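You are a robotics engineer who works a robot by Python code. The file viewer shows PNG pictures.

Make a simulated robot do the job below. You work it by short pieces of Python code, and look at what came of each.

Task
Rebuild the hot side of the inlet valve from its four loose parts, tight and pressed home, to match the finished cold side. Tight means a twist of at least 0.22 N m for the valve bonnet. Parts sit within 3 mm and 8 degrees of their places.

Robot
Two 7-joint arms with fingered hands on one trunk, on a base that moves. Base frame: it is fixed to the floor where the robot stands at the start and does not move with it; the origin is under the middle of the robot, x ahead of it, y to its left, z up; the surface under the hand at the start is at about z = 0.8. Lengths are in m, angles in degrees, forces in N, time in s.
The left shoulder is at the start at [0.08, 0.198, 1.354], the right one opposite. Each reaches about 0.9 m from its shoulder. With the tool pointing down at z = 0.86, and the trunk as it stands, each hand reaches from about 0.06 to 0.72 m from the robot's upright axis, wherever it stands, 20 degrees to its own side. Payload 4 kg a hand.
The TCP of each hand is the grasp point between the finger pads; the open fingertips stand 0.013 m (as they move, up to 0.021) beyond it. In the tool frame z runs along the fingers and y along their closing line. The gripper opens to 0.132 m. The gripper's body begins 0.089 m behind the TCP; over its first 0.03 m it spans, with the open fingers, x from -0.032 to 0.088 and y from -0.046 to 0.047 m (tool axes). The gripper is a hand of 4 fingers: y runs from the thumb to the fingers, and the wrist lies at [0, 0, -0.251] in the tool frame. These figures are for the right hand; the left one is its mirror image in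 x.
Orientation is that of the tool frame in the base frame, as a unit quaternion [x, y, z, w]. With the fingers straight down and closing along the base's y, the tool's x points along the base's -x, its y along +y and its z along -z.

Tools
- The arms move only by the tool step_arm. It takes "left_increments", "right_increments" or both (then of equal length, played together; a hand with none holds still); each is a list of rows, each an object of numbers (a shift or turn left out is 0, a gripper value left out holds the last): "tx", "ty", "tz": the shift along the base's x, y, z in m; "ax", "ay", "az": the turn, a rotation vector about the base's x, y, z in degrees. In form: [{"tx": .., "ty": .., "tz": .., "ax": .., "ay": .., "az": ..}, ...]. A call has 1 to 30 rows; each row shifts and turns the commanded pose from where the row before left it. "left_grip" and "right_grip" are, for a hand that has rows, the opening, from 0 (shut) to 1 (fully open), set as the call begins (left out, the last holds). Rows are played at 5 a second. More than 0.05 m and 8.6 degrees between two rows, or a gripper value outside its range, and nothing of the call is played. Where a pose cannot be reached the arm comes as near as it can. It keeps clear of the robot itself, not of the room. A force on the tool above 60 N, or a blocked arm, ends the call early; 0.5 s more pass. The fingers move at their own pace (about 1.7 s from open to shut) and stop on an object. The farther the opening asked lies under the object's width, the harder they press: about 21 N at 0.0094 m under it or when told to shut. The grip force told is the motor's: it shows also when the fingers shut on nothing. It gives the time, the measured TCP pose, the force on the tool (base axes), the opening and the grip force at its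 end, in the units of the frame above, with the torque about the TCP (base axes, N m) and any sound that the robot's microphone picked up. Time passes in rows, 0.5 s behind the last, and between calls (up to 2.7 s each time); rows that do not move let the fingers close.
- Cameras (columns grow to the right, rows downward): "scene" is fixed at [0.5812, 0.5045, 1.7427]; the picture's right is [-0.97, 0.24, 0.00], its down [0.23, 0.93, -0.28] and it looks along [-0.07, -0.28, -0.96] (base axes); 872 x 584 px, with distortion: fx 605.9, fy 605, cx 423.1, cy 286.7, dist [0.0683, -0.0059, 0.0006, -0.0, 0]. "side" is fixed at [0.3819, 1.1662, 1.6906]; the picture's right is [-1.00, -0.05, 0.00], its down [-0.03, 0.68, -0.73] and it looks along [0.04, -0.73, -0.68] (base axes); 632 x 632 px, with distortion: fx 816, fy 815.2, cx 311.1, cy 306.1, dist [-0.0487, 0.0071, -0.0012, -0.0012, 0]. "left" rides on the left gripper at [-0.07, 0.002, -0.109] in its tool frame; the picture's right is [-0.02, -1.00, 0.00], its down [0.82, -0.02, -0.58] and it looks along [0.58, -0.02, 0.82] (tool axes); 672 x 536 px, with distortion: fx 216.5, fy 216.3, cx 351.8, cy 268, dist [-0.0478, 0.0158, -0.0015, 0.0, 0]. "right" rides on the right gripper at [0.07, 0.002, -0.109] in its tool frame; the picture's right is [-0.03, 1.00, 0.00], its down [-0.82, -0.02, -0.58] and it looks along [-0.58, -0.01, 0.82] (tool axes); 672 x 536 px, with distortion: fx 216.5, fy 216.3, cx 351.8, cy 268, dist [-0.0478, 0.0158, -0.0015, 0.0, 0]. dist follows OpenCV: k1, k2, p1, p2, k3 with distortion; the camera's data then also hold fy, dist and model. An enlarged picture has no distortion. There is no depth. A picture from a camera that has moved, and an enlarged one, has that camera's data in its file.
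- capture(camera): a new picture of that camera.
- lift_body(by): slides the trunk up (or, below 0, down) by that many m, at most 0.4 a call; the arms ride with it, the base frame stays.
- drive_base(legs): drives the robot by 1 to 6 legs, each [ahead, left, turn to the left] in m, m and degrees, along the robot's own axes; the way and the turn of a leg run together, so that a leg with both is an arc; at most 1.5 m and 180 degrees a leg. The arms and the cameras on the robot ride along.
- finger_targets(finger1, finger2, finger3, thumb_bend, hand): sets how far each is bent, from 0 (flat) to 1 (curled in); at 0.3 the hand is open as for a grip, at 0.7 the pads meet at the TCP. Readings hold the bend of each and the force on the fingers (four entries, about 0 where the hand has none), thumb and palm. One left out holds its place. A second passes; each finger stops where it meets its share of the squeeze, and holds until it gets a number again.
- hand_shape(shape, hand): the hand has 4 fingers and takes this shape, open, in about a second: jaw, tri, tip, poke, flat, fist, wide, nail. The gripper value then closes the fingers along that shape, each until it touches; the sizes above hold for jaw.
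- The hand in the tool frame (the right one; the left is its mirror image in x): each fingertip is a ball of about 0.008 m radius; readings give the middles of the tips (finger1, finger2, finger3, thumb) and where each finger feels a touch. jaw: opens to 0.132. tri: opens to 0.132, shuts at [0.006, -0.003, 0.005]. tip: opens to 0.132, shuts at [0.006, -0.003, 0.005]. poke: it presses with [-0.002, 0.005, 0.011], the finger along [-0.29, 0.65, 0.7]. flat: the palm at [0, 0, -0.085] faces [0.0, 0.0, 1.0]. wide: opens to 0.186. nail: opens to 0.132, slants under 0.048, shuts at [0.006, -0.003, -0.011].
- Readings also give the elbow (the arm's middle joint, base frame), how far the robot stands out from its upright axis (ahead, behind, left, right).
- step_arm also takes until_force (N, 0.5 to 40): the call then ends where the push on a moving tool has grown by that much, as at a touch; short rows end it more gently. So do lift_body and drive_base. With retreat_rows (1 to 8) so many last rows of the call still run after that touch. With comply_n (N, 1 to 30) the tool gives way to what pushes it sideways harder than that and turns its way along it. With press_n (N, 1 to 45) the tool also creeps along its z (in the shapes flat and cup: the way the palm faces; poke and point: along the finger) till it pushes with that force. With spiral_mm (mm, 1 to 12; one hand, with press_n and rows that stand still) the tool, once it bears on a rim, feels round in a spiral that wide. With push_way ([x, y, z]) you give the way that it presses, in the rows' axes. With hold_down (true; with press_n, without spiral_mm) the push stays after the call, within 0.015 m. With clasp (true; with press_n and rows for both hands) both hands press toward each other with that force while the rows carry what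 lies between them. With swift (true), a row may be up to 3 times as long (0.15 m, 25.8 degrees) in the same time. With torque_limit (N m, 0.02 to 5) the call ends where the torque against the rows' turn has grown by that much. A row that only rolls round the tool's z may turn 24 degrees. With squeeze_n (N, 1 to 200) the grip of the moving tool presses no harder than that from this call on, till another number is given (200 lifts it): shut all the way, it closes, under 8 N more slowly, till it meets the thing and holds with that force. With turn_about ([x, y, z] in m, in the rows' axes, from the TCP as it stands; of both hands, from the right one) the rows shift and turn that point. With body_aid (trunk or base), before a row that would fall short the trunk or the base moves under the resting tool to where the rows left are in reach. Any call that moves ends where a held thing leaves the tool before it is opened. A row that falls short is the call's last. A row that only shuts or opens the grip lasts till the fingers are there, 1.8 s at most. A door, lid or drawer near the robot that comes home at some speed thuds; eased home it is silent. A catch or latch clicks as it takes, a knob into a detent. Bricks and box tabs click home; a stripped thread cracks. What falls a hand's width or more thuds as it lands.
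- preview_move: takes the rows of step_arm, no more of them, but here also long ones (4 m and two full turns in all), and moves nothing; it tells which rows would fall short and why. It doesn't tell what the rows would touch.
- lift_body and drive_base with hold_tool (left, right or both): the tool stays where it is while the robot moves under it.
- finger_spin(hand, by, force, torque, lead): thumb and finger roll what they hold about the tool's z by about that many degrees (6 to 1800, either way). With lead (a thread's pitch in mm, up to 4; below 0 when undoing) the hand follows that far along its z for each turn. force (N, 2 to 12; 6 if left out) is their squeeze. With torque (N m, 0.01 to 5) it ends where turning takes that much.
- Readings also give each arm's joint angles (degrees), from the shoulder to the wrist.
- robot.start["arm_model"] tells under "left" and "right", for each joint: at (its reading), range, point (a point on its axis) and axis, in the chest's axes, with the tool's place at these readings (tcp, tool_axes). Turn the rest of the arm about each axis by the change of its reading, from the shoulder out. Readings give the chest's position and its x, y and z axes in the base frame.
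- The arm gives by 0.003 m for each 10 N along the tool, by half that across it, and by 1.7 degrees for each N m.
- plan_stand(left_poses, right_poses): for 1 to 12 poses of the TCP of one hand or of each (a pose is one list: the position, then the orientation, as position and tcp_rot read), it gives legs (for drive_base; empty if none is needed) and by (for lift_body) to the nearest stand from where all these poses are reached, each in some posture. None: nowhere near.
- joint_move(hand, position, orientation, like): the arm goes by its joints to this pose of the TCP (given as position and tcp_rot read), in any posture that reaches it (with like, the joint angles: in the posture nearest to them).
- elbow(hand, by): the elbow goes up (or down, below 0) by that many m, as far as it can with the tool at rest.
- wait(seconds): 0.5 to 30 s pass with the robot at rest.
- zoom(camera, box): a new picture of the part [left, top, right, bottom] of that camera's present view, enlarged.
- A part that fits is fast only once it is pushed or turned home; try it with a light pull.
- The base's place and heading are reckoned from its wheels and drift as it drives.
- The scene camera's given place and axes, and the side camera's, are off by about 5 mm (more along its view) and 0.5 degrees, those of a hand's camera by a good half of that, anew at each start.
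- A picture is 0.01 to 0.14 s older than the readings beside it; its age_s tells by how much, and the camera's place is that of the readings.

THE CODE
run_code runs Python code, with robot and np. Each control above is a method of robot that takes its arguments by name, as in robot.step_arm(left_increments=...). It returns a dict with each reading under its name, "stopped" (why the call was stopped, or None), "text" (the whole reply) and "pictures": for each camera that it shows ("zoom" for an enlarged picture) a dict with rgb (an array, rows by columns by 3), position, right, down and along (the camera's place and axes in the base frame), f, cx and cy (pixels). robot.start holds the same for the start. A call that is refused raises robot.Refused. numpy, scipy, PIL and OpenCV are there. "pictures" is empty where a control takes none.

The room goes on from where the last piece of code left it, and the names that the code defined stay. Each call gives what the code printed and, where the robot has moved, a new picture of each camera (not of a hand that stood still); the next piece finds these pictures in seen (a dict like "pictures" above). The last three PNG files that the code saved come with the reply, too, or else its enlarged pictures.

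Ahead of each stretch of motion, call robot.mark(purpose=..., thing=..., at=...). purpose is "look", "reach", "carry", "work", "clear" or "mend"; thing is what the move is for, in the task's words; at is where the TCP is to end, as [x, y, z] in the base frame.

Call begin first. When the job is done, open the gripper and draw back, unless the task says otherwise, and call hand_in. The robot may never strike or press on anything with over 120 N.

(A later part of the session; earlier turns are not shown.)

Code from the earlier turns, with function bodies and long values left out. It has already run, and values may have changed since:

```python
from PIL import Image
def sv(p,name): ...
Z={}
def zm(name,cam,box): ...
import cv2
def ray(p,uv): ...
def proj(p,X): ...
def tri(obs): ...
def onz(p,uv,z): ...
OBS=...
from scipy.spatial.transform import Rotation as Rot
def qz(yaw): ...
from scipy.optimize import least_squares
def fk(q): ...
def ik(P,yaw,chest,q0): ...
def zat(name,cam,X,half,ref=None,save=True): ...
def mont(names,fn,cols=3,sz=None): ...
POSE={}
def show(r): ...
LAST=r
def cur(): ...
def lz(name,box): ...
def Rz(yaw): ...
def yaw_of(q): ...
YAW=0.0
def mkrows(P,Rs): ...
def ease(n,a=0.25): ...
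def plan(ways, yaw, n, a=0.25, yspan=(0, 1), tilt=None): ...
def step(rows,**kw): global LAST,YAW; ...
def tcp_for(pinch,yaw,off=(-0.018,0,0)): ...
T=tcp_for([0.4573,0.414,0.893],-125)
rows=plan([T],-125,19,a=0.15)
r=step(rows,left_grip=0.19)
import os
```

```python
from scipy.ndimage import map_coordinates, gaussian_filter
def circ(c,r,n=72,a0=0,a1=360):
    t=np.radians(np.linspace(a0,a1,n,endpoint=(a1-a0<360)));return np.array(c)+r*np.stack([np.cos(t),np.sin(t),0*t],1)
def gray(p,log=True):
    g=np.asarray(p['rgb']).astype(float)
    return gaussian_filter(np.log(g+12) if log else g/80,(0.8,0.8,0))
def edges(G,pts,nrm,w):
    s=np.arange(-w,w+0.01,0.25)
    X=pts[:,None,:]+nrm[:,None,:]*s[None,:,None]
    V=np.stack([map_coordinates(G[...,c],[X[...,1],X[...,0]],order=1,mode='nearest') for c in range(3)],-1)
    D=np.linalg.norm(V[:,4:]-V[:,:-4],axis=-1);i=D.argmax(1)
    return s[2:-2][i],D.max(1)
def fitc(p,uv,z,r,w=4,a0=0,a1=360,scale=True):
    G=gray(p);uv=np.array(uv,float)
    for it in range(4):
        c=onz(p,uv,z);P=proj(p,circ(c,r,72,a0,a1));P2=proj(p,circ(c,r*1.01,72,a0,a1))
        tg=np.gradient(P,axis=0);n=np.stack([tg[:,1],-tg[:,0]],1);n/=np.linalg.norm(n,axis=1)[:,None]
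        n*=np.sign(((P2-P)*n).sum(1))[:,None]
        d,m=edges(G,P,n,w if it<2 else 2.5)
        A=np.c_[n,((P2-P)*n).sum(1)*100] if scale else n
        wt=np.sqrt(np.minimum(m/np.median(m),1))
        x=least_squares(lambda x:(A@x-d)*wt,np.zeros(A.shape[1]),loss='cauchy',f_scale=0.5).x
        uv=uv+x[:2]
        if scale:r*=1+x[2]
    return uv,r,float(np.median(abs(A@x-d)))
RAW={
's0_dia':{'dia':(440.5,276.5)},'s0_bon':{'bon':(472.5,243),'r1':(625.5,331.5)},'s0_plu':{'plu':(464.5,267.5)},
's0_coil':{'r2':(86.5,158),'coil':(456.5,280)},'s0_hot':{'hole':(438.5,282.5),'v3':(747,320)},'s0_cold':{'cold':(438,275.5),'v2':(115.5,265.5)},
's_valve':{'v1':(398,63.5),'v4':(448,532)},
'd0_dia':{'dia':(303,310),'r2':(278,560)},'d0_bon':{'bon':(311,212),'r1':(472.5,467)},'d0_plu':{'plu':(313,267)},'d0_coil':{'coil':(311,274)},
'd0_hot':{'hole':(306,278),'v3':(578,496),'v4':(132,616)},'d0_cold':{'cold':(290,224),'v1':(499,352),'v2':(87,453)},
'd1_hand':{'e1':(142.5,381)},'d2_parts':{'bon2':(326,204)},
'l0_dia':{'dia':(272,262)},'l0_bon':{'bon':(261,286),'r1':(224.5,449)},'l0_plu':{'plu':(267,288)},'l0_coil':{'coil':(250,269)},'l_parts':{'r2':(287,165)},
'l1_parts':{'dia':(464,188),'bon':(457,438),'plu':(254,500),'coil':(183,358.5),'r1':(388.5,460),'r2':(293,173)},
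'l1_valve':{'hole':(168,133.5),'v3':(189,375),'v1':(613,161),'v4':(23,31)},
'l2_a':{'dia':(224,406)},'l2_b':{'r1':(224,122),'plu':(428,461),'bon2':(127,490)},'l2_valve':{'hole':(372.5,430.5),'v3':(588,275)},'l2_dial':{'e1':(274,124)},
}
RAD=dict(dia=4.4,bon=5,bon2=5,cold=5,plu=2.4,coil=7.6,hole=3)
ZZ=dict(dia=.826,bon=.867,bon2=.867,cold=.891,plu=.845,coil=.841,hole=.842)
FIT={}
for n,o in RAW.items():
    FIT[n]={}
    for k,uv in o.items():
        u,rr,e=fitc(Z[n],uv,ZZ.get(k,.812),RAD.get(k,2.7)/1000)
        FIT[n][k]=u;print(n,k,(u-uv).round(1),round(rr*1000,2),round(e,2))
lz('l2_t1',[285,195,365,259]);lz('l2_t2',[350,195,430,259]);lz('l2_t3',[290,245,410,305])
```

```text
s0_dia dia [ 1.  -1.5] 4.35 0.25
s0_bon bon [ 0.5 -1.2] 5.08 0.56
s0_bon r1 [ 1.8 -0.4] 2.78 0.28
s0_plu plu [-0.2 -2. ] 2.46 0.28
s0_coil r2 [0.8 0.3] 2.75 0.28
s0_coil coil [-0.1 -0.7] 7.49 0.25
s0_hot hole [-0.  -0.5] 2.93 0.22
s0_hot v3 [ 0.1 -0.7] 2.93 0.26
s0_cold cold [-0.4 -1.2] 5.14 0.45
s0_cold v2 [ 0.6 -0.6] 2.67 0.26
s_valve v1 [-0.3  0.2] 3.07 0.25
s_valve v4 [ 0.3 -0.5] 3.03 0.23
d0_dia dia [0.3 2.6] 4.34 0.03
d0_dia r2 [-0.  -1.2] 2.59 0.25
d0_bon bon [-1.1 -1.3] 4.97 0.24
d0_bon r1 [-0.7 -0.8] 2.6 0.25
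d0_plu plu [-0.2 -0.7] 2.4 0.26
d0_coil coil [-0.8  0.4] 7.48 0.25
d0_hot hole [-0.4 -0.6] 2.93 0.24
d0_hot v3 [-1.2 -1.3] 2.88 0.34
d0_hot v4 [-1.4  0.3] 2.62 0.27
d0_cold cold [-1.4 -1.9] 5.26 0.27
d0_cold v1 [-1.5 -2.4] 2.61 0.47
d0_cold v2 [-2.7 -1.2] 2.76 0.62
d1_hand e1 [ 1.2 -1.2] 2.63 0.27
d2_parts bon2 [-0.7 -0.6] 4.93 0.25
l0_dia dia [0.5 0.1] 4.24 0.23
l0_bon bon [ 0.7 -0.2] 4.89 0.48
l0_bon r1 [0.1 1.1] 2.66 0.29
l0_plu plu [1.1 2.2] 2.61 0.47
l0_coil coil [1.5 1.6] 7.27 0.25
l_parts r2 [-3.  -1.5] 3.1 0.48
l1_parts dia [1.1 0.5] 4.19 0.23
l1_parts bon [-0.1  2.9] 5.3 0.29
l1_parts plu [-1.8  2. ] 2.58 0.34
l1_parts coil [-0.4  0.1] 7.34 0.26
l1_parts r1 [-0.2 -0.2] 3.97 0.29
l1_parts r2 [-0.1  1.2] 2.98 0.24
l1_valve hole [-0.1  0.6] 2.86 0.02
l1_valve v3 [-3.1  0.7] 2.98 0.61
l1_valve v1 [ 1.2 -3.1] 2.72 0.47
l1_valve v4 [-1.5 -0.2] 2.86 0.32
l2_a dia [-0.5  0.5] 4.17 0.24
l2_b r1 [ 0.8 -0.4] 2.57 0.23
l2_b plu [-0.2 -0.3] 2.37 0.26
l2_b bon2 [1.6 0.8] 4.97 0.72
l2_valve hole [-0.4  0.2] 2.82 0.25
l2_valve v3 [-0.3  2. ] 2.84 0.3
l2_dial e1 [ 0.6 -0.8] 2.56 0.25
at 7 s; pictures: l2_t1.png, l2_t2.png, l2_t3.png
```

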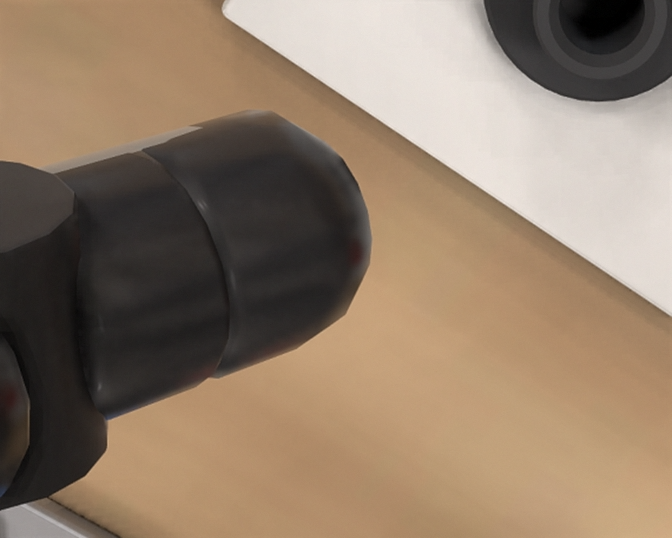

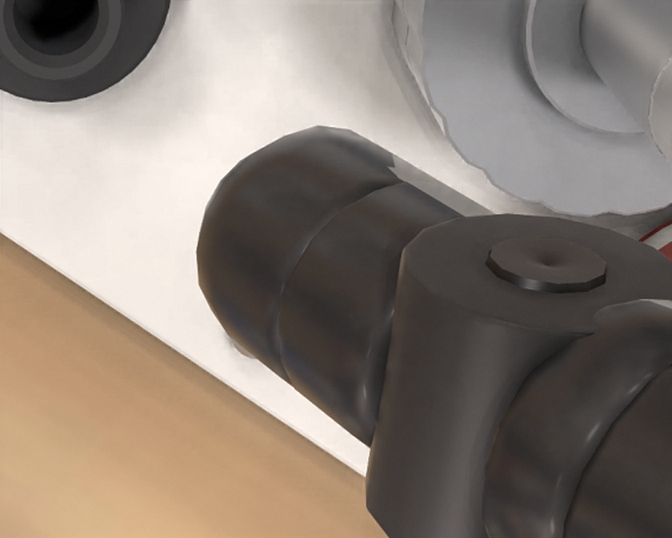

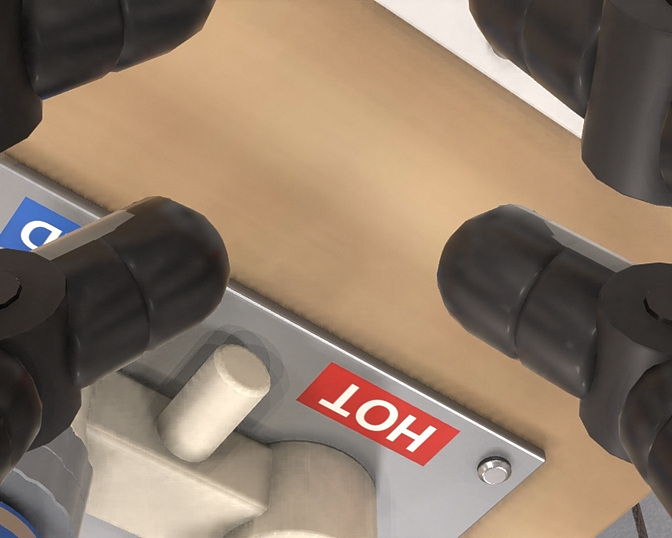

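```python
def corr(p,x):
    # x: shift (3, camera axes, m) and turn (3, camera axes, rad)
    R=np.stack([p['right'],p['down'],p['along']],1);U,_,Vt=np.linalg.svd(R);R=U@Vt
    q=dict(p);q['position']=np.array(p['position'])+R@x[:3];R=R@Rot.from_rotvec(x[3:6]).as_matrix()
    q['right'],q['down'],q['along']=R.T;return q
def mv(p,x,c):
    R=Rot.from_rotvec(x[3:6]).as_matrix();q=dict(p)
    q['position']=R@(np.array(p['position'])-c)+c+x[:3]
    for k in('right','down','along'):q[k]=R@np.array(p[k])
    return q
SIL=[('l2_t1',(-0.018,0.0203,0.005),[(270,111),(310,133),(343,160),(366,205),(370,255),(346,315),(300,345)]),
('l2_t2',(-0.018,-0.0203,0.005),[(320,126),(275,140),(225,177),(204,210),(197,250),(199,280),(215,318),(232,338)]),
('l2_t3',(0.018,0.0203,0.005),[(160,197),(195,208),(220,231),(230,265),(224,295),(200,320)]),
('l2_t3',(0.018,-0.0203,0.005),[(513,205),(480,215),(452,238),(438,270),(442,303),(465,328)])]
def gid(n): return 0 if n=='l_parts' else int(n[1:].split('_')[0])
PT={}
def ba(sil_s=0.0008,verbose=True):
    global CAL,PT,PN
    keys=sorted({k for o in FIT.values() for k in o});gs=sorted({gid(n) for n in FIT if n[0]=='l'})
    X0=np.array([PT[k] if k in PT else tri([(Z[n],o[k]) for n,o in FIT.items() if k in o])[0] for k in keys])
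    def unpack(x):
        cal={'s':x[0:6],'d':x[6:12],'l':x[12:18]};pn={g:x[18+6*i:24+6*i] for i,g in enumerate(gs)}
        return cal,pn,dict(zip(keys,x[18+6*len(gs):].reshape(-1,3)))
    def f(x,lab=None):
        cal,pn,pt=unpack(x);res=[]
        for n,o in FIT.items():
            p=corr({k:v for k,v in Z[n].items() if k!='rgb'},cal[n[0]])
            if n[0]=='l':p=mv(p,pn[gid(n)],POSE[n][0])
            for k,uv in o.items():
                e=proj(p,pt[k])[0]-uv;res.append(e/1.2)
                if lab is not None:lab.append((n,k,e.round(1)))
        for n,c,uvs in SIL:
            p=corr({k:v for k,v in Z[n].items() if k!='rgb'},cal['l']);C=POSE[n][0]+Rot.from_quat(POSE[n][1]).apply(c);ee=[]
            for uv in uvs:
                o,d=ray(p,uv);ee.append(np.linalg.norm(np.cross(C-o,d))-0.008)
            res.append(np.array(ee)/sil_s)
            if lab is not None:lab.append((n,'sil',(np.array(ee)*1000).round(1)))
        for c in'sd':res.append(cal[c]/np.array([.005,.005,.008,.009,.009,.009]))
        res.append(cal['l']/np.array([.003,.003,.004,.005,.005,.005]))
        for g in gs:res.append(pn[g]/(np.array([.005,.005,.0005,.002,.002,.01]) if g==0 else np.array([.0003]*3+[.002]*3)))
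        res.append(np.array([pt['r1'][2]-pt['r2'][2]]+[pt['v1'][2]-pt[k][2] for k in('v2','v3','v4')])/0.0002)
        return np.concatenate(res)
    x0=np.r_[np.zeros(18+6*len(gs)),X0.ravel()]
    s=least_squares(f,x0,x_scale=0.001,loss='soft_l1',f_scale=2)
    CAL,PN,PT=unpack(s.x);lab=[];f(s.x,lab)
    sd=np.sqrt(np.diag(np.linalg.inv(s.jac.T@s.jac)));sc,_,sp=unpack(sd)
    print('cost',s.cost)
    for c in CAL:print(c,CAL[c][:3]*1000,np.degrees(CAL[c][3:]),'sd',(sc[c][:3]*1000).round(1))
    for g in PN:print(g,PN[g][:3]*1000,np.degrees(PN[g][3:]))
    for k in PT:print(k,PT[k],(sp[k]*1000).round(1))
    if verbose:
        for l in lab:
            if l[1]=='sil' or abs(l[2]).max()>1.8:print(l)
def C(n):
    p=corr(Z[n],CAL[n[0]])
    if n[0]=='l' and gid(n) in PN:p=mv(p,PN[gid(n)],POSE[n][0])
    return p
ba(0.05);ba()
```

```text
cost 12.37933382747244
s [3.5019 5.3216 4.8291] [-0.3535 -0.1313 -0.1887] sd [2.8 3.2 4. ]
d [-1.6059  0.2683 -1.2986] [-0.3074  0.1549  0.0378] sd [3.1 3.3 4.8]
l [0.5702 2.3241 0.4464] [0.04   0.0501 0.0444] sd [0.7 1.9 2.6]
0 [ 0.5786 -0.1892 -0.4114] [-0.0305 -0.0119 -0.2112]
1 [-0.0134 -0.0178  0.2357] [0.0516 0.0216 0.0244]
2 [ 0.0138 -0.0006 -0.0724] [-0.003   0.0386 -0.0184]
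bon [0.4001 0.4207 0.8601] [0.4 0.4 3.6]
bon2 [0.4073 0.4498 0.8601] [0.4 0.4 3.5]
coil [0.4128 0.4994 0.8343] [0.4 0.5 3.6]
cold [0.5867 0.4775 0.8891] [0.9 0.7 3.5]
dia [0.4571 0.42   0.8188] [0.4 0.4 3.7]
e1 [0.4901 0.3261 0.8095] [0.7 0.8 3.9]
hole [0.5601 0.5468 0.8396] [0.8 0.8 3.6]
plu [0.3693 0.4792 0.839 ] [0.5 0.5 3.6]
r1 [0.3703 0.4346 0.8096] [0.5 0.4 3.7]
r2 [0.4583 0.4683 0.8096] [0.4 0.4 3.7]
v1 [0.5653 0.4349 0.8068] [0.8 0.6 3.7]
v2 [0.6346 0.4616 0.8069] [1.1 0.8 3.7]
v3 [0.5158 0.5642 0.8068] [0.7 0.8 3.7]
v4 [0.5851 0.5907 0.8068] [1.  1.1 3.7]
('l1_parts', 'r1', array([0.1, 2.5]))
('l2_t1', 'sil', array([0.4, 0. , 0.2, 0.2, 0.2, 0.3, 0. ]))
('l2_t2', 'sil', array([ 0.3, -0.5, -0.9, -1. , -1.1, -1. , -0.8, -0.6]))
('l2_t3', 'sil', array([-0.4, -0.5, -0.2,  0.2,  0.5,  0.5]))
('l2_t3', 'sil', array([-0.4, -1.3, -1.2, -0.5,  0.3,  0.5]))
cost 15.341777258267474
s [3.6909 6.4225 5.9388] [-0.3238 -0.1661 -0.2544] sd [2.8 3.2 3.5]
d [-1.0035  1.5707 -0.4412] [-0.2931  0.1057 -0.0291] sd [3.  2.9 4.7]
l [-0.1514  1.9202  1.8181] [0.1133 0.1762 0.0234] sd [0.5 0.4 0.8]
0 [ 0.9833 -0.3959 -0.3506] [-0.0264 -0.0015 -0.236 ]
1 [ 0.112  -0.0808  0.2066] [ 0.0325 -0.0169  0.0079]
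2 [-0.1107  0.0584 -0.0599] [ 0.0206  0.0345 -0.0079]
bon [0.4003 0.4208 0.8588] [0.4 0.4 1.1]
bon2 [0.4076 0.4498 0.8587] [0.4 0.4 1. ]
coil [0.413  0.4994 0.8329] [0.4 0.5 1.1]
cold [0.5868 0.4778 0.8877] [0.8 0.7 1.1]
dia [0.4573 0.42   0.8174] [0.3 0.3 1.1]
e1 [0.4904 0.3262 0.8082] [0.6 0.7 1.5]
hole [0.5601 0.547  0.8381] [0.7 0.8 1.1]
plu [0.3694 0.4791 0.8376] [0.5 0.5 1.1]
r1 [0.3705 0.4346 0.8082] [0.5 0.4 1.2]
r2 [0.4584 0.4684 0.8082] [0.4 0.4 1.2]
v1 [0.5656 0.4351 0.8053] [0.7 0.6 1.2]
v2 [0.6347 0.4619 0.8054] [1.  0.8 1.2]
v3 [0.5159 0.5644 0.8054] [0.6 0.8 1.2]
v4 [0.5851 0.591  0.8053] [0.9 1.  1.2]
('l1_parts', 'r1', array([0.2, 2.6]))
('l2_t1', 'sil', array([ 0.5,  0. ,  0.1, -0.1, -0.2, -0.1, -0.4]))
('l2_t2', 'sil', array([ 0.4, -0.1, -0.3, -0.3, -0.5, -0.5, -0.5, -0.5]))
('l2_t3', 'sil', array([ 0.1, -0.2, -0.1, -0.1, -0. , -0.2]))
('l2_t3', 'sil', array([ 0. , -0.5, -0.4,  0.1,  0.4,  0.2]))
at 7 s; pictures: none, as the robot has not moved
```

```python
def overlay(n,circles,crop=None,k=2,gamma=1.0):
    p=C(n);im=np.asarray(p['rgb']).astype(float);im=(255*(im/255)**gamma).astype('uint8')
    im=cv2.resize(im,None,fx=k,fy=k,interpolation=cv2.INTER_CUBIC)
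    for c,r in circles:
        for u,v in proj(p,circ(c,r,48)): cv2.circle(im,(int(round((u+.5)*k-.5)),int(round((v+.5)*k-.5))),1,(0,255,0),-1)
    if crop is not None: im=im[crop[1]*k:crop[3]*k,crop[0]*k:crop[2]*k]
    return im
def rz(n,xy,uvs):
    # radius and height of a circle about an upright axis through these picture points
    p=C(n)
    s=least_squares(lambda x:[(np.linalg.norm(onz(p,uv,x[1])[:2]-xy[:2])-x[0])*1000 for uv in uvs],[0.01,0.82],x_scale=0.001)
    return s.x.round(4),s.fun.round(2)
for k in 'ABCD': print(k,tri([(C(n),uv) for n,uv in OBS[k].items()])[0])
def M(k,zr): return [((PT[k][0],PT[k][1],z),r/1000) for z,r in zr]
zp=0.8061
ims=[overlay('d0_dia',M('dia',[(zp,12),(zp+.0025,12),(zp+.0025,6.5),(.8174,6.5),(.8174,4.3)]),(205,250,405,450),3,0.6),
overlay('d0_hot',M('hole',[(.842,13.2),(.842,16),(.838,13.2),(.8033,19),(.830,19)]),(160,160,460,510),2),
overlay('d0_bon',M('bon',[(zp,21.5),(zp+.017,21.5),(zp+.0195,11.5),(zp+.0195,7),(.857,7)]),(160,170,460,520),2),
overlay('d0_plu',M('plu',[(.8365,3.9)])+[((.3705,.479,z),r/1000) for z,r in[(zp,9),(zp+.009,9),(zp+.009,5)]],(210,240,410,440),3),
overlay('d0_coil',M('coil',[(zp,17),(.8329,17),(.8329,7.5)]),(160,170,460,470),2),
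overlay('d0_cold',M('cold',[(.8865,7),(.8845,17),(.858,17),(.855,21.5),(.838,21.5)]),(150,140,470,540),2)]
mont(ims,'m1.png',3)
```

```text
A [0.3896 0.361  0.805 ]
B [0.4933 0.4004 0.8047]
C [0.4391 0.5418 0.8036]
D [0.3354 0.5018 0.8042]
at 7 s; pictures: m1.png
```

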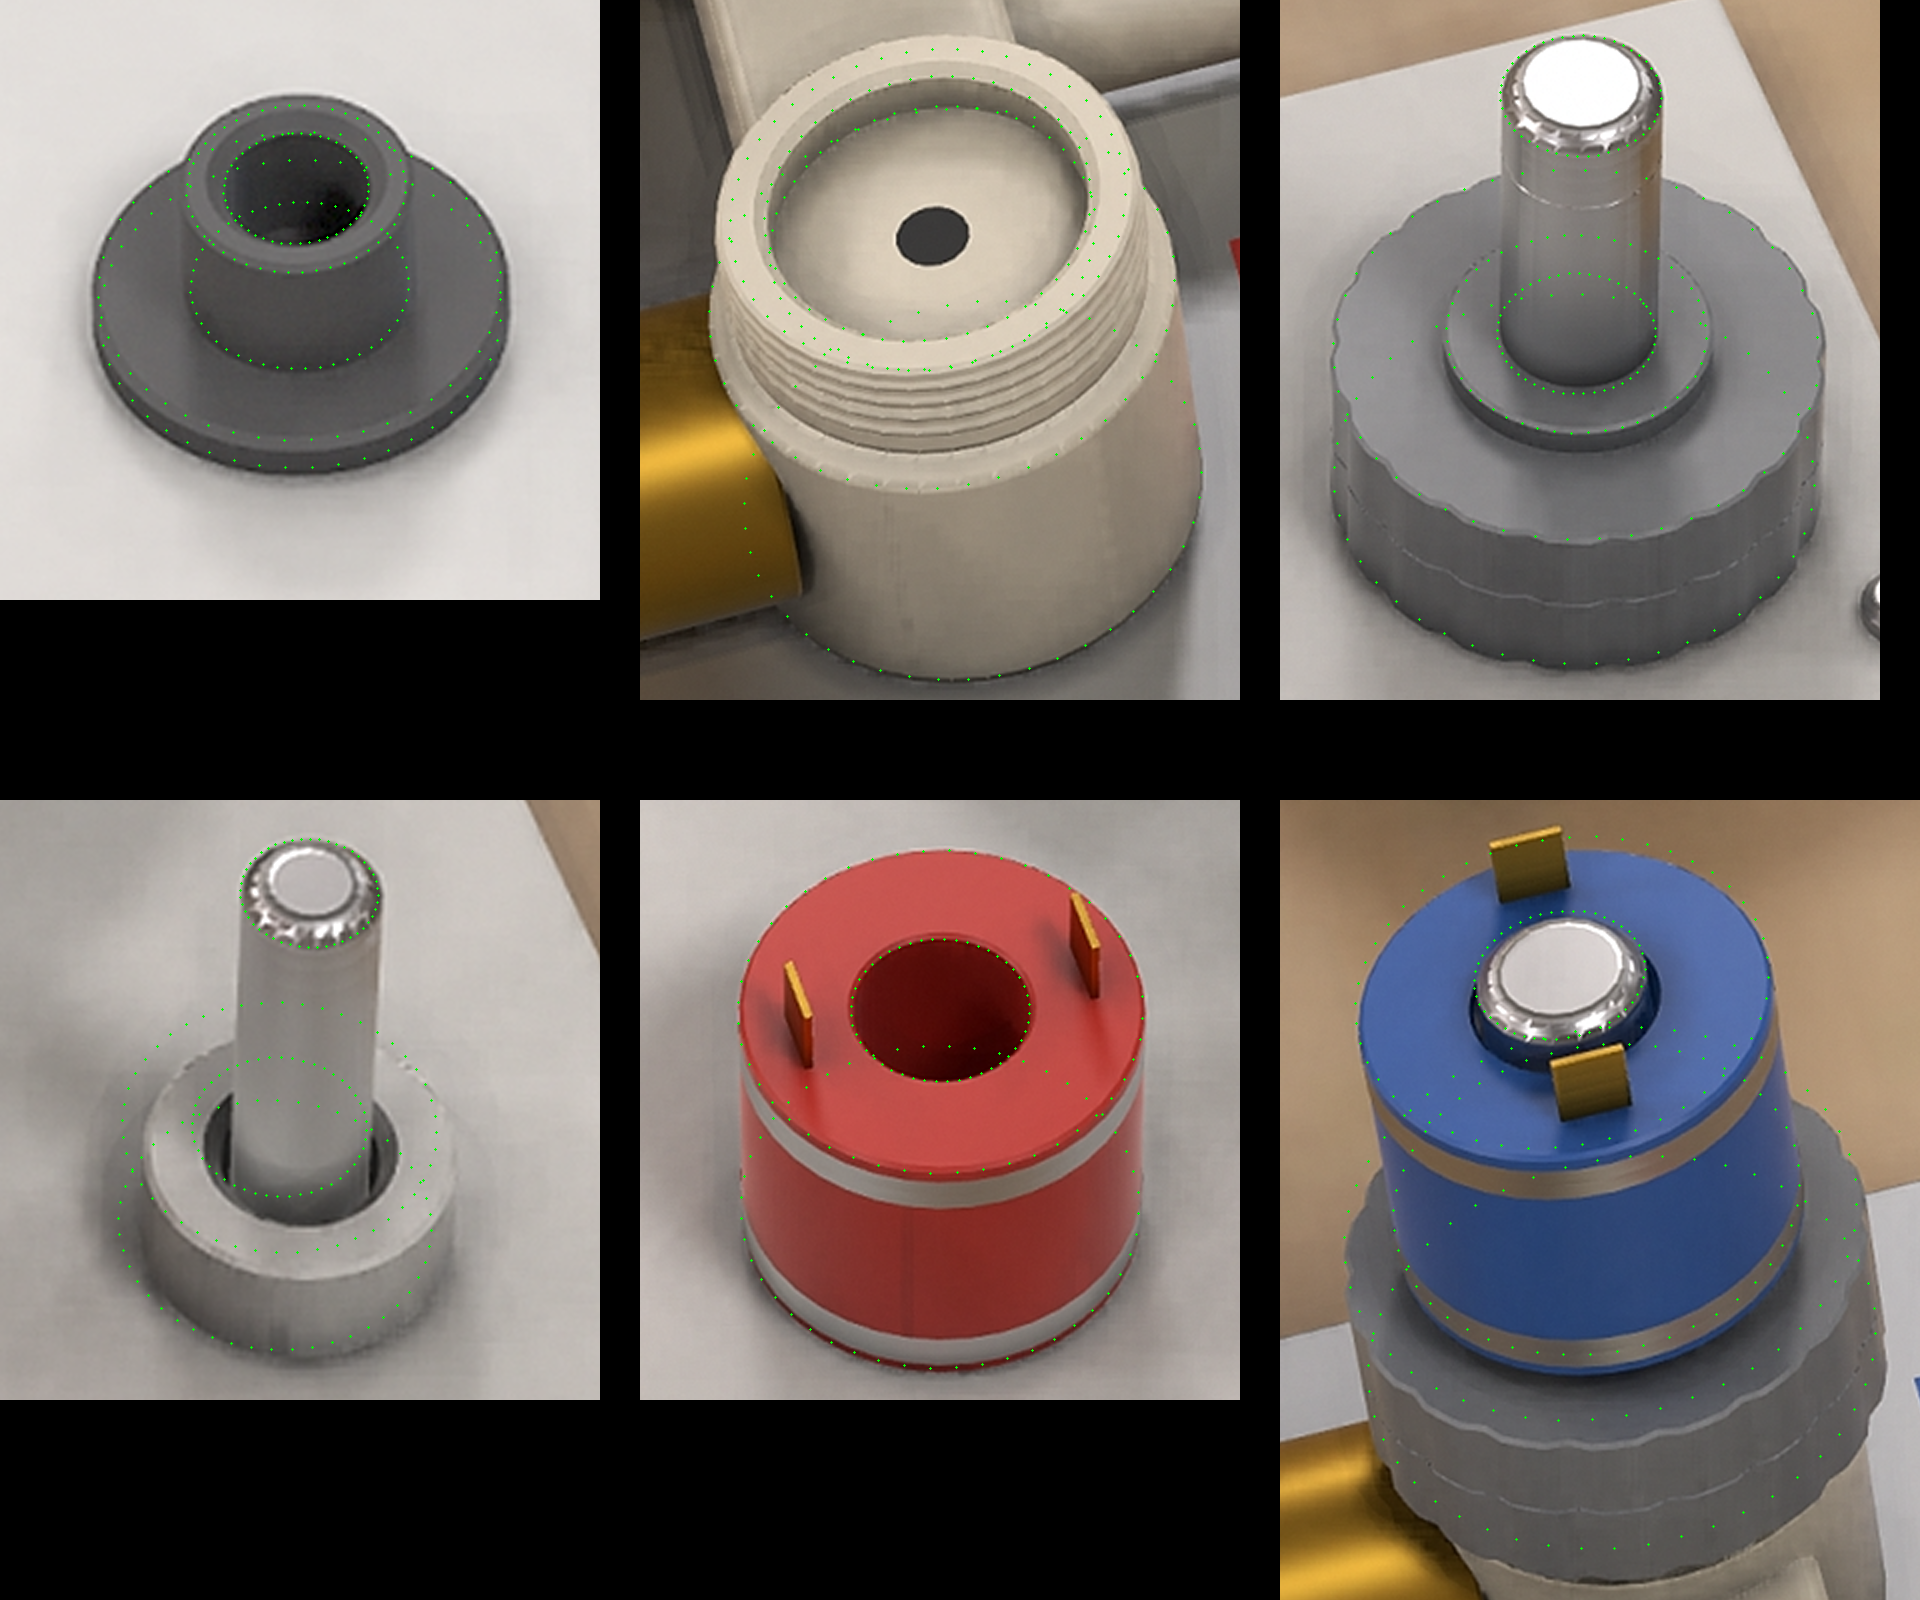

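```python
def intool(p,uv,x,pose):
    o,d=ray(p,uv);Rt=Rot.from_quat(pose[1]).inv();o=Rt.apply(o-pose[0]);d=Rt.apply(d)
    return o+d*(x-o[0])/d[0]
pose2=cur()
Lfull=corr(seen['left'],CAL['l'])
for x in(-0.0275,-0.029):
    print('DIP',intool(C('l2_t2'),(547,262),x,pose2),intool(Lfull,(279,219),x,pose2),'PIP',intool(Lfull,(222,252),x,pose2))
    print('side DIP',intool(C('d2_hand'),(133,400),-x,pose2),'PIP',intool(C('d2_hand'),(92,303),-x,pose2))
    p0=POSE['l_parts'];print('open DIP',intool(corr(Z['l_f1'],CAL['l']),(305,111),x,p0),'PIP',intool(corr(Z['l_f1'],CAL['l']),(235,232),x,p0))
zm('d2_tips','side',[235,325,305,395])
pp=C('d2_tips');im=np.asarray(pp['rgb']).copy()
for sx in(-1,1):
    for sy in(-1,1):
        c=pose2[0]+Rot.from_quat(pose2[1]).apply([sx*.018,sy*.0203,.005])
        u,v=proj(pp,c)[0];R_=pp['f']*.008/((c-pp['position'])@pp['along'])
        for t in np.linspace(0,6.28,40):cv2.circle(im,(int(round(u+R_*np.cos(t))),int(round(v+R_*np.sin(t)))),1,(0,255,0),-1)
Image.fromarray(im).resize((1264,1264)).save('m1.png')
```

```text
DIP [-0.0275 -0.0295 -0.0169] [-0.0275  0.0342 -0.0125] PIP [-0.0275  0.0463 -0.0433]
side DIP [ 0.0275  0.0365 -0.009 ] PIP [ 0.0275  0.0486 -0.0392]
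open DIP [-0.0275  0.0709 -0.0184] PIP [-0.0275  0.0606 -0.0484]
DIP [-0.029  -0.0284 -0.0204] [-0.029   0.033  -0.0161] PIP [-0.029   0.0446 -0.0457]
side DIP [ 0.029   0.035  -0.0112] PIP [ 0.029   0.0471 -0.0414]
open DIP [-0.029   0.0684 -0.0217] PIP [-0.029   0.0585 -0.0507]
at 7 s; pictures: d2_tips.png, m1.png
```

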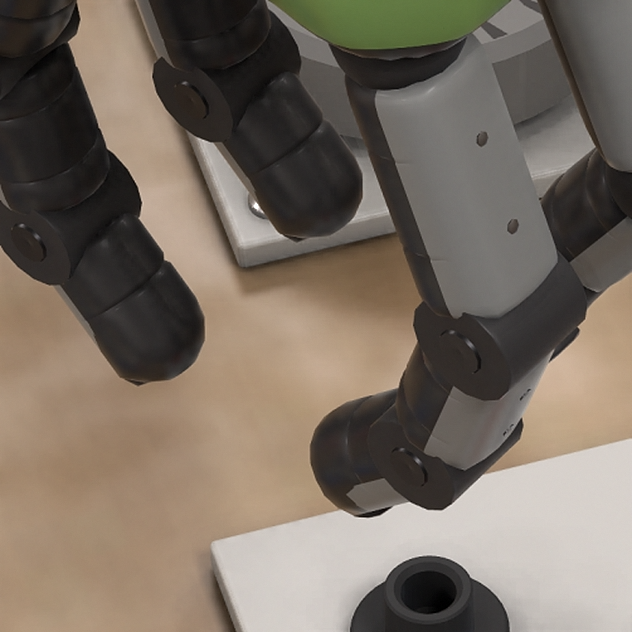

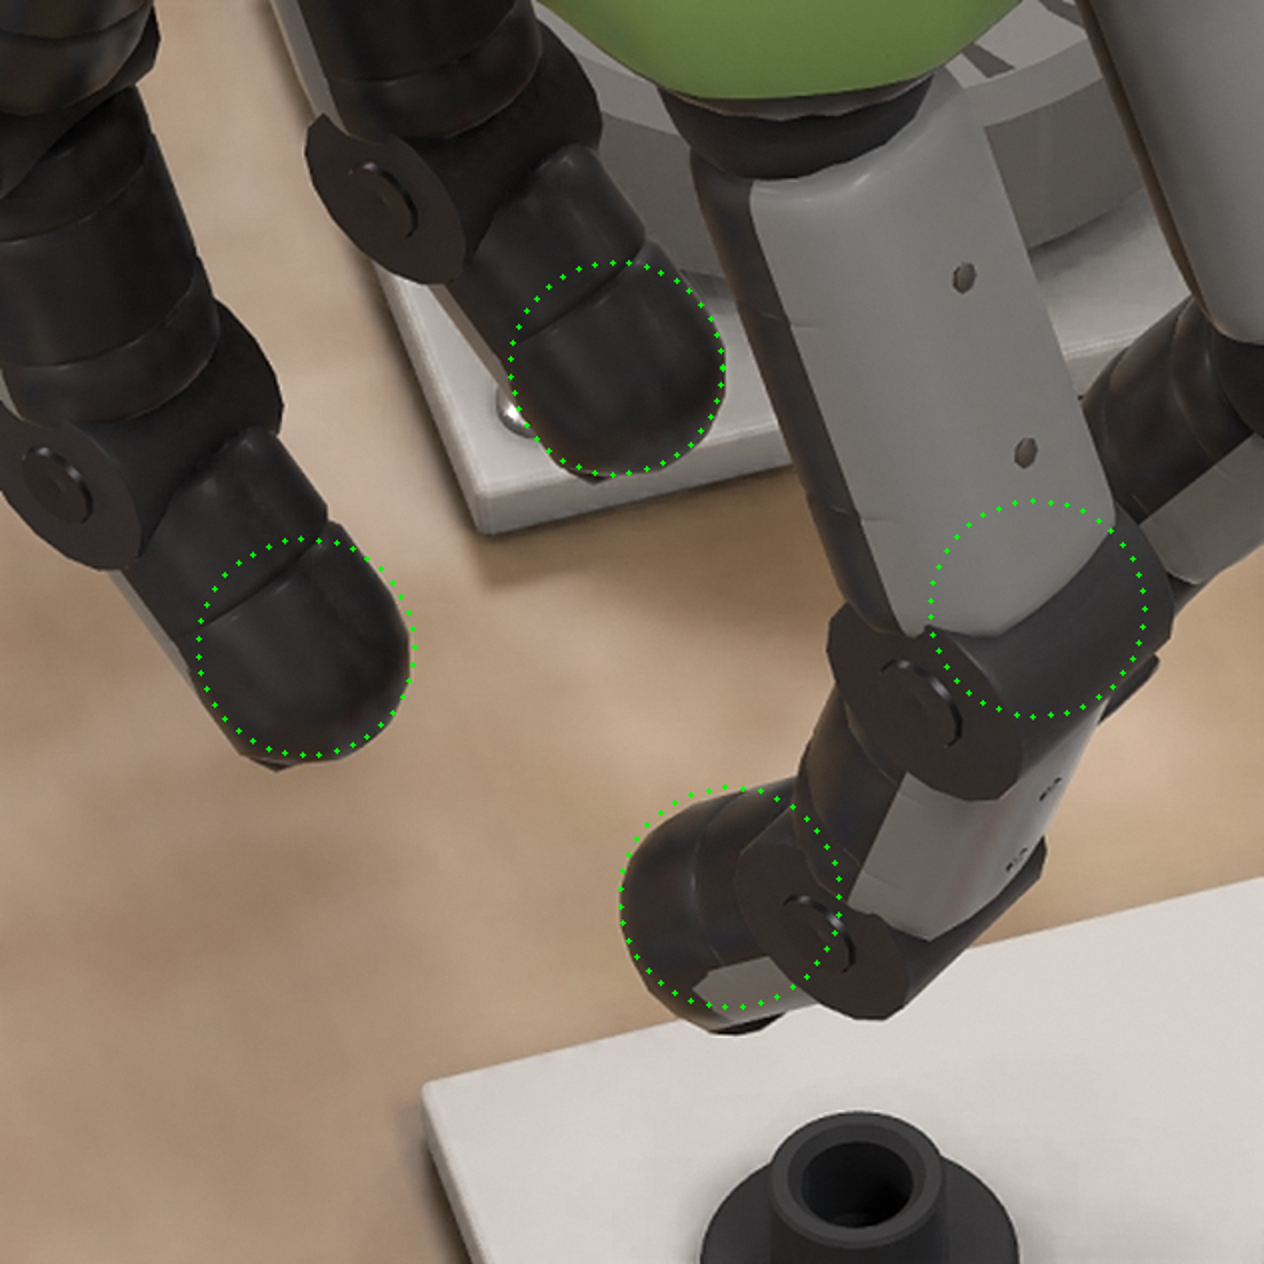

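```python
T=tcp_for([0.4573,0.4200,0.8225],-170)
rows=plan([T+[0,0,0.04],T],-170,12,a=0.3,yspan=(0,0.7))
print(max(abs(x['az']) for x in rows),T)
robot.mark(purpose='reach',thing='diaphragm',at=list(T))
r=step(rows)
lz('l3_a',[298,182,410,272])
zat('d3_a','side',[0.4573,0.42,0.82],50,seen['side'])
def tips(r=None):
    r=r or LAST
    return np.array(r['left_position'])+Rot.from_quat(r['left_tcp_rot']).apply(r['left_fingertips'])
print(tips())
```

```text
7.092734785880321 [0.475  0.4231 0.8225]
stopped: None
t: 10.1
left_position: [0.4739, 0.4228, 0.8227]
left_tcp_rot: [0.996, 0.086, 0.0, -0.002]
left_ft_force: [-0.1, 0.5, -0.3]
left_ft_torque: [0.01, -0.01, 0.0]
left_gripper_width: 0.0246
left_finger_force: 0.1
left_shape: tip
left_bend: [0.63, 0.63, 0.63, 0.62]
left_finger forces: [0.0, 0.1, 0.0, 0.0, 0.1, 0.0]
left_fingertips: [[-0.0178, 0.0204, 0.0048], [0.0178, 0.0198, 0.0051], [0.0189, -0.0195, 0.0053], [-0.0175, -0.0209, 0.0048]]
left_joint angles: [25.5, -15.0, 34.2, 83.7, 46.0, -128.6, -59.3]
left_elbow: [0.1952, 0.2912, 1.0423]
left joints allow a turn about the tool's z of: [110.0, -240.0]
trunk travel left (down, up): [-0.763, 0.077]
robot x, y, heading: [0.0723, 0.0758, 0.1]
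chest position: [0.0765, 0.0752, 1.351]
yaw -170.13
[[0.4599 0.3997 0.8178]
 [0.4948 0.4064 0.8175]
 [0.4892 0.4453 0.8175]
 [0.4531 0.4404 0.818 ]]
at 10 s; pictures: scene, left, side, l3_a.png, d3_a.png
```

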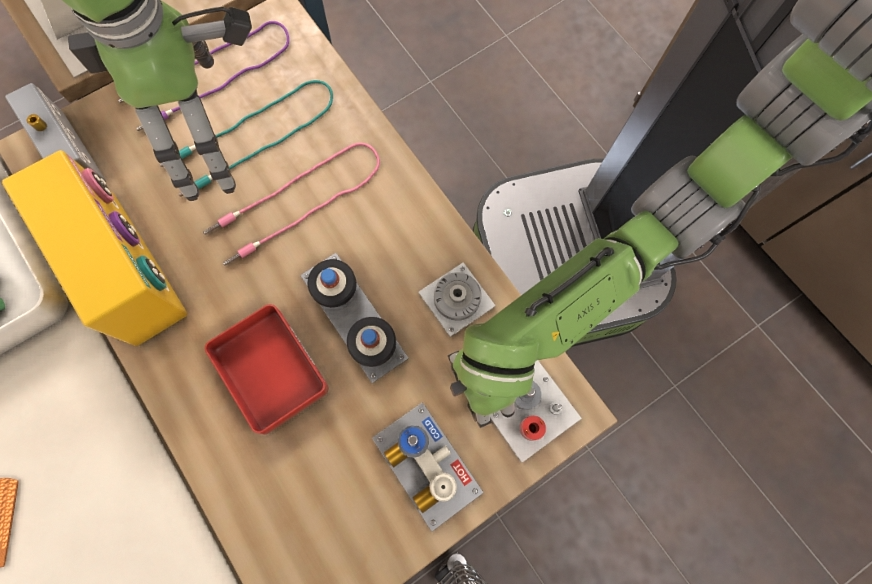

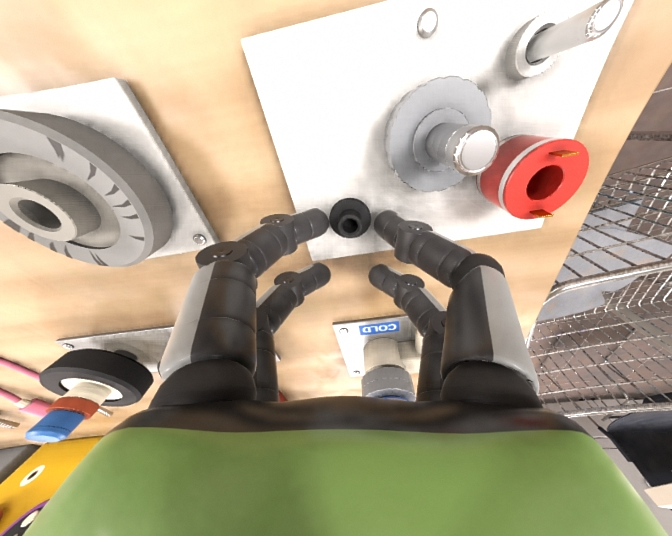

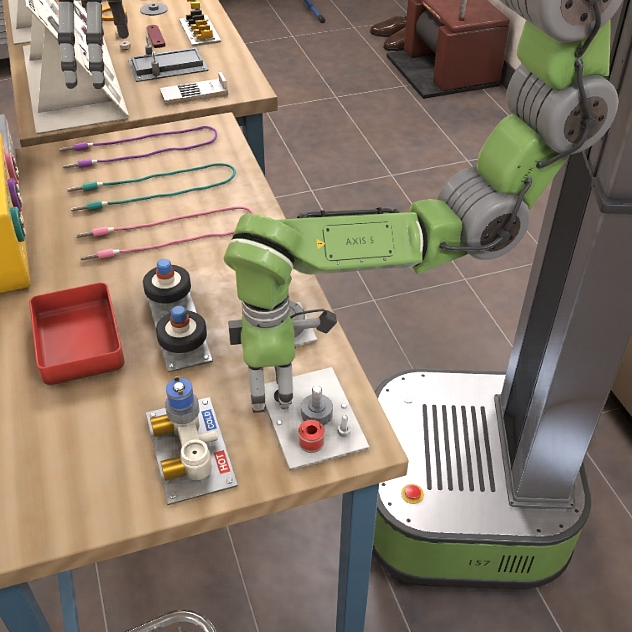

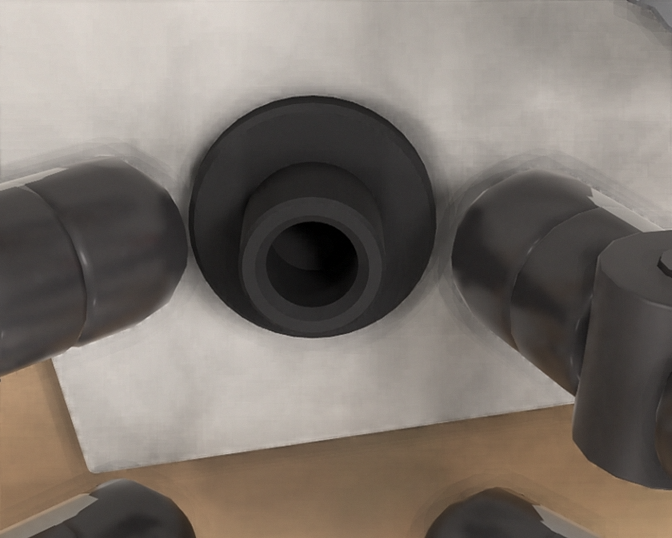

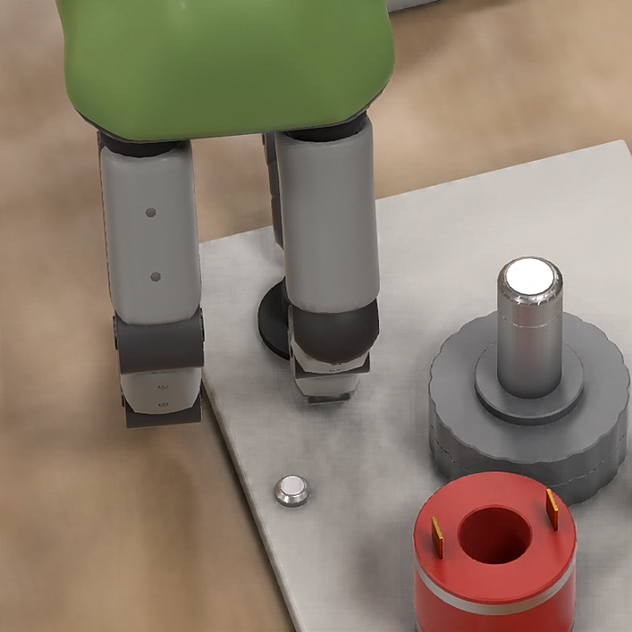

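```python
RAD.update(dia=4.25,bon2=4.95,coil=7.4,hole=2.9)
def lauto(g,keys,half=45,cam='left'):
    ref=robot.capture(camera=cam)['pictures'][cam];c='l' if cam=='left' else('d' if cam=='side' else's');ref=corr(ref,CAL[c]);out=[]
    for k in keys:
        n=f'{c}{g}_{k}';zat(n,cam,PT[k],half,ref,False);POSE[n]=cur()
        uv0=proj(C(n),PT[k])[0]
        uv,rr,e=fitc(C(n),uv0,PT[k][2],RAD.get(k,2.62)/1000,w=6)
        print(n,'shift px',(uv-uv0).round(1),'r',round(rr*1000,2),'e',round(e,2),'at',onz(C(n),uv,PT[k][2]))
        FIT[n]={k:uv};u,v=int(uv[0]),int(uv[1])
        out.append(overlay(n,[(onz(C(n),uv,PT[k][2]),rr)],(max(0,u-120),max(0,v-120),u+120,v+120),2))
    return out
o=lauto(3,['dia','r1','e1','bon2','coil','v1','v2'][:6]);mont(o,'m1.png',3)
ba()
print(Rot.from_quat(cur()[1]).inv().apply(onz(corr(Z['l3_dia'],CAL['l']),FIT['l3_dia']['dia'],PT['dia'][2])-cur()[0]))
```

```text
l3_dia shift px [-1.7  7.4] r 4.33 e 0.22 at [0.4581 0.42   0.8174]
l3_r1 shift px [-4.6  4.2] r 2.76 e 1.25 at [0.3707 0.4343 0.8082]
l3_e1 shift px [12.8  1.6] r 2.66 e 0.5 at [0.4904 0.3276 0.8082]
l3_bon2 shift px [-0.7  3.5] r 5.07 e 1.11 at [0.4078 0.4499 0.8587]
l3_coil shift px [-8.3  5. ] r 7.33 e 1.27 at [0.4134 0.499  0.8329]
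l3_v1 shift px [2.5 0.8] r 2.64 e 0.28 at [0.5657 0.4355 0.8053]
cost 27.19420597569902
s [2.6508 5.9943 5.4763] [-0.3512 -0.1267 -0.3174] sd [2.7 3.1 2.5]
d [-0.3948 -0.9075 -0.8061] [-0.4092  0.061  -0.0702] sd [2.9 2.6 3.2]
l [0.0474 1.7901 1.4347] [0.0501 0.1051 0.0124] sd [0.4 0.3 0.7]
0 [ 1.1876 -0.6402 -0.3334] [-0.0409  0.0032 -0.1784]
1 [ 0.1912 -0.1546  0.1994] [ 0.0052 -0.0488  0.068 ]
2 [-0.0638  0.2352 -0.0551] [0.0108 0.0203 0.0313]
3 [-0.1217 -0.0839 -0.0115] [-0.0258 -0.0423 -0.1185]
bon [0.4005 0.4207 0.8589] [0.3 0.3 0.8]
bon2 [0.4074 0.4499 0.859 ] [0.3 0.4 0.8]
coil [0.4132 0.4993 0.8329] [0.3 0.4 0.8]
cold [0.5871 0.4779 0.888 ] [0.6 0.6 0.9]
dia [0.4575 0.42   0.8178] [0.3 0.3 0.8]
e1 [0.491  0.326  0.8068] [0.5 0.5 0.9]
hole [0.5602 0.5471 0.8385] [0.6 0.6 0.8]
plu [0.3695 0.4791 0.8379] [0.4 0.4 0.8]
r1 [0.3705 0.4345 0.8084] [0.3 0.4 0.8]
r2 [0.4586 0.4684 0.8084] [0.3 0.3 0.8]
v1 [0.5658 0.4352 0.8055] [0.5 0.5 0.8]
v2 [0.635  0.4621 0.8055] [0.7 0.7 0.9]
v3 [0.516  0.5645 0.8056] [0.6 0.6 0.9]
v4 [0.5853 0.5911 0.8055] [0.7 0.8 0.9]
('d1_hand', 'e1', array([-0.9,  2.6]))
('d2_parts', 'bon2', array([2.3, 0.3]))
('l1_parts', 'r1', array([0.2, 3. ]))
('l2_t1', 'sil', array([ 0.6,  0.1,  0.1, -0. , -0.2, -0.2, -0.5]))
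('l2_t2', 'sil', array([ 0.5, -0. , -0.3, -0.4, -0.6, -0.6, -0.6, -0.6]))
('l2_t3', 'sil', array([ 0.1, -0.2, -0.2, -0.1, -0. , -0.2]))
('l2_t3', 'sil', array([ 0. , -0.6, -0.5, -0. ,  0.4,  0.2]))
[-0.0163 -0.      0.0049]
at 10 s; pictures: m1.png
```

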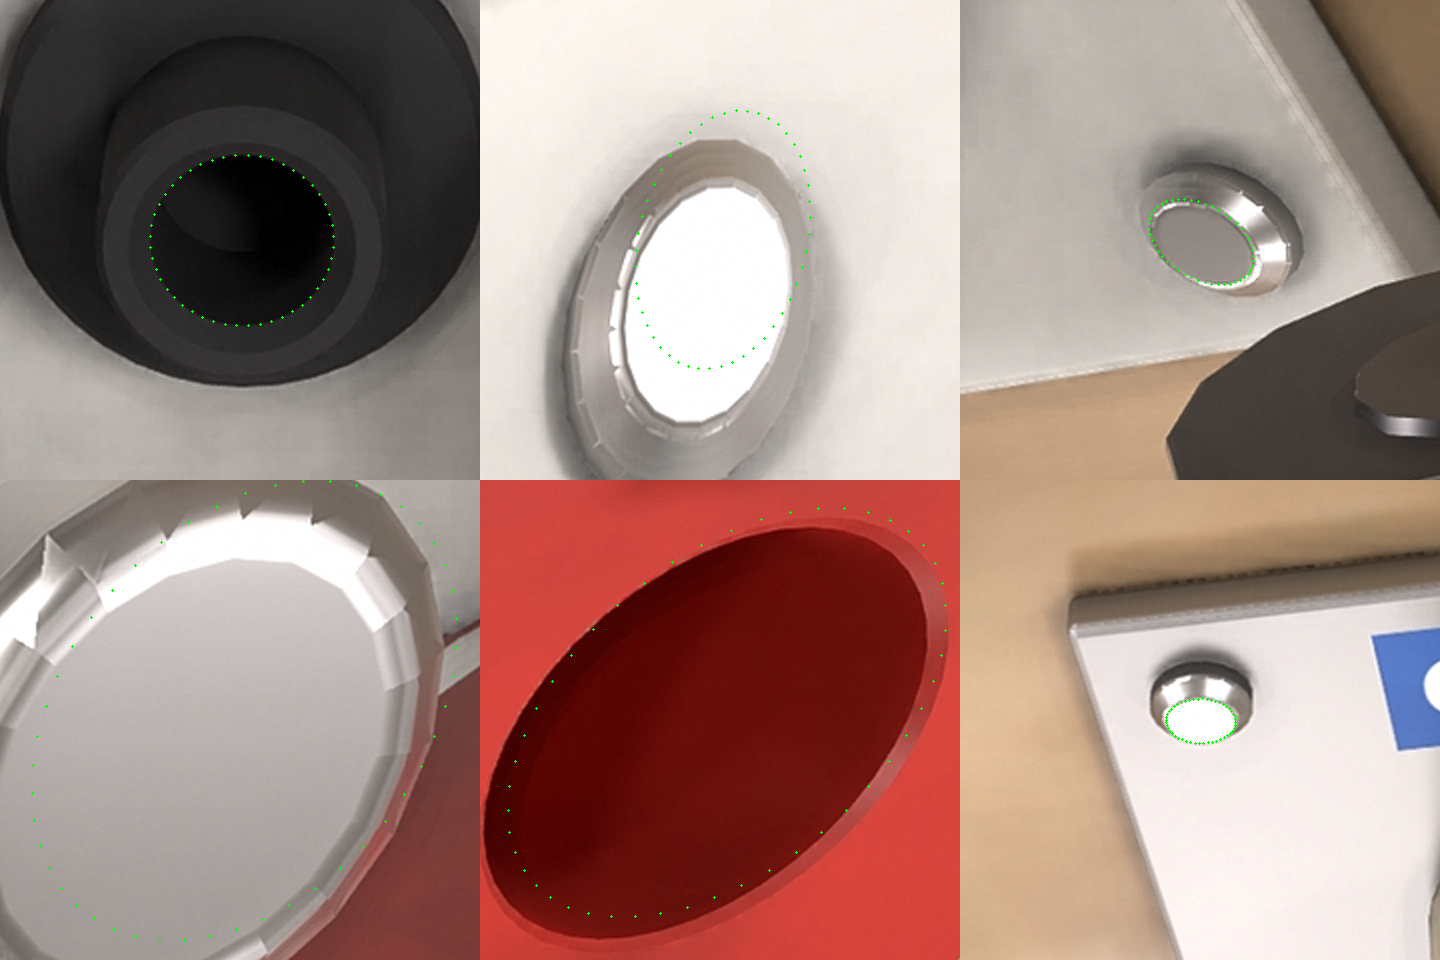

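```python
def search(p,uv,z,r,W=40,a0=0,a1=360):
    G=gaussian_filter(gray(p),(1,1,0));gy,gx=np.gradient(G,axis=(0,1))
    P=proj(p,circ(onz(p,uv,z),r,48,a0,a1));tg=np.gradient(P,axis=0);n=np.stack([tg[:,1],-tg[:,0]],1);n/=np.linalg.norm(n,axis=1)[:,None]
    d=np.arange(-W,W+1);S_=np.zeros((len(d),len(d)));H,Wd=G.shape[:2]
    for (u,v),(a,b) in zip(P,n):
        vv=np.clip(int(round(v))+d,0,H-1)[:,None];uu=np.clip(int(round(u))+d,0,Wd-1)[None,:]
        S_+=np.sqrt(np.linalg.norm(gx[vv,uu]*a+gy[vv,uu]*b,axis=-1))
    i,j=np.unravel_index(S_.argmax(),S_.shape);return np.array(uv)+[d[j],d[i]]
def refit(n,k,uv0,W=40,r=None,z=None):
    r=(r or RAD.get(k,2.62))/1000;z=z or PT[k][2];p=C(n)
    uv,rr,e=fitc(p,search(p,uv0,z,r,W),z,r,w=3)
    print(n,'shift px',(uv-uv0).round(1),'r',round(rr*1000,2),'e',round(e,2),'at',onz(p,uv,z))
    u,v=int(uv[0]),int(uv[1]);h=int(max(60,1.2*abs(proj(p,circ(onz(p,uv,z),rr))-uv).max()))
    im=overlay(n,[(onz(p,uv,z),rr)],(max(0,u-h),max(0,v-h),u+h,v+h),2)
    return uv,cv2.resize(im,(400,400),interpolation=cv2.INTER_AREA)
def lauto(g,keys,half=45,cam='left',W=30):
    ref=robot.capture(camera=cam)['pictures'][cam];c='l' if cam=='left' else('d' if cam=='side' else's');ref=corr(ref,CAL[c]);out=[]
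    for k in keys:
        n=f'{c}{g}_{k}';zat(n,cam,PT[k],half,ref,False);POSE[n]=cur()
        uv,im=refit(n,k,proj(C(n),PT[k])[0],W);FIT[n]={k:uv};out.append(im)
    return out
o=[]
for k in['r1','bon2','coil']:
    uv,im=refit('l3_'+k,k,FIT['l3_'+k][k]);FIT['l3_'+k][k]=uv;o.append(im)
mont(o,'m1.png',3)
FIT['l1_parts'].pop('r1')
ba()
print(Rot.from_quat(cur()[1]).inv().apply(onz(corr(Z['l3_dia'],CAL['l']),FIT['l3_dia']['dia'],PT['dia'][2])-cur()[0]))
```

```text
l3_r1 shift px [-7.5 30.2] r 2.64 e 0.54 at [0.3718 0.4345 0.8084]
l3_bon2 shift px [-30.3  38.1] r 5.14 e 1.01 at [0.4093 0.4493 0.859 ]
l3_coil shift px [-11.   10.5] r 7.45 e 0.03 at [0.4141 0.499  0.8329]
cost 26.902601061650746
s [2.1577 4.962  1.692 ] [-0.3791 -0.1354 -0.3077] sd [2.7 3.1 2.6]
d [-1.0076 -1.9204 -5.6805] [-0.4452  0.0935 -0.0535] sd [2.9 2.6 3.3]
l [-0.0707  1.7823  0.4803] [ 0.0278  0.109  -0.0124] sd [0.4 0.4 0.7]
0 [ 0.7218 -1.006  -0.3371] [-0.0289 -0.0024 -0.189 ]
1 [ 0.1426 -0.1641  0.1902] [ 0.0268 -0.0725  0.0524]
2 [ 0.3439  0.1775 -0.3109] [ 0.0263  0.0763 -0.0261]
3 [-0.6451 -0.0254  0.2199] [-0.0405 -0.1039 -0.0285]
bon [0.4004 0.4206 0.8586] [0.3 0.3 0.9]
bon2 [0.4081 0.4496 0.8588] [0.3 0.4 0.8]
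coil [0.413  0.4997 0.8327] [0.4 0.4 0.8]
cold [0.5879 0.4781 0.8879] [0.6 0.6 0.9]
dia [0.4576 0.4199 0.8168] [0.3 0.3 0.8]
e1 [0.4912 0.3252 0.8067] [0.6 0.5 1. ]
hole [0.561  0.5476 0.8382] [0.6 0.6 0.9]
plu [0.3693 0.4793 0.8375] [0.4 0.4 0.8]
r1 [0.3704 0.4345 0.8078] [0.4 0.4 0.9]
r2 [0.4588 0.4686 0.8079] [0.3 0.3 0.9]
v1 [0.5665 0.4354 0.8053] [0.5 0.5 0.9]
v2 [0.636  0.4623 0.8052] [0.7 0.7 0.9]
v3 [0.5165 0.5651 0.8053] [0.6 0.6 0.9]
v4 [0.5861 0.5919 0.8052] [0.8 0.8 0.9]
('l1_parts', 'bon', array([ 1.9, -0.3]))
('l2_b', 'bon2', array([-4.3,  1.7]))
('l2_t1', 'sil', array([ 0.8,  0.2,  0.1, -0.2, -0.4, -0.4, -0.6]))
('l2_t2', 'sil', array([ 0.7,  0.2, -0.2, -0.3, -0.5, -0.6, -0.6, -0.6]))
('l2_t3', 'sil', array([ 0.1, -0.4, -0.4, -0.3, -0.1, -0.2]))
('l2_t3', 'sil', array([ 0. , -0.6, -0.5,  0. ,  0.4,  0.3]))
[-0.016   0.0001  0.0058]
at 10 s; pictures: m1.png
```

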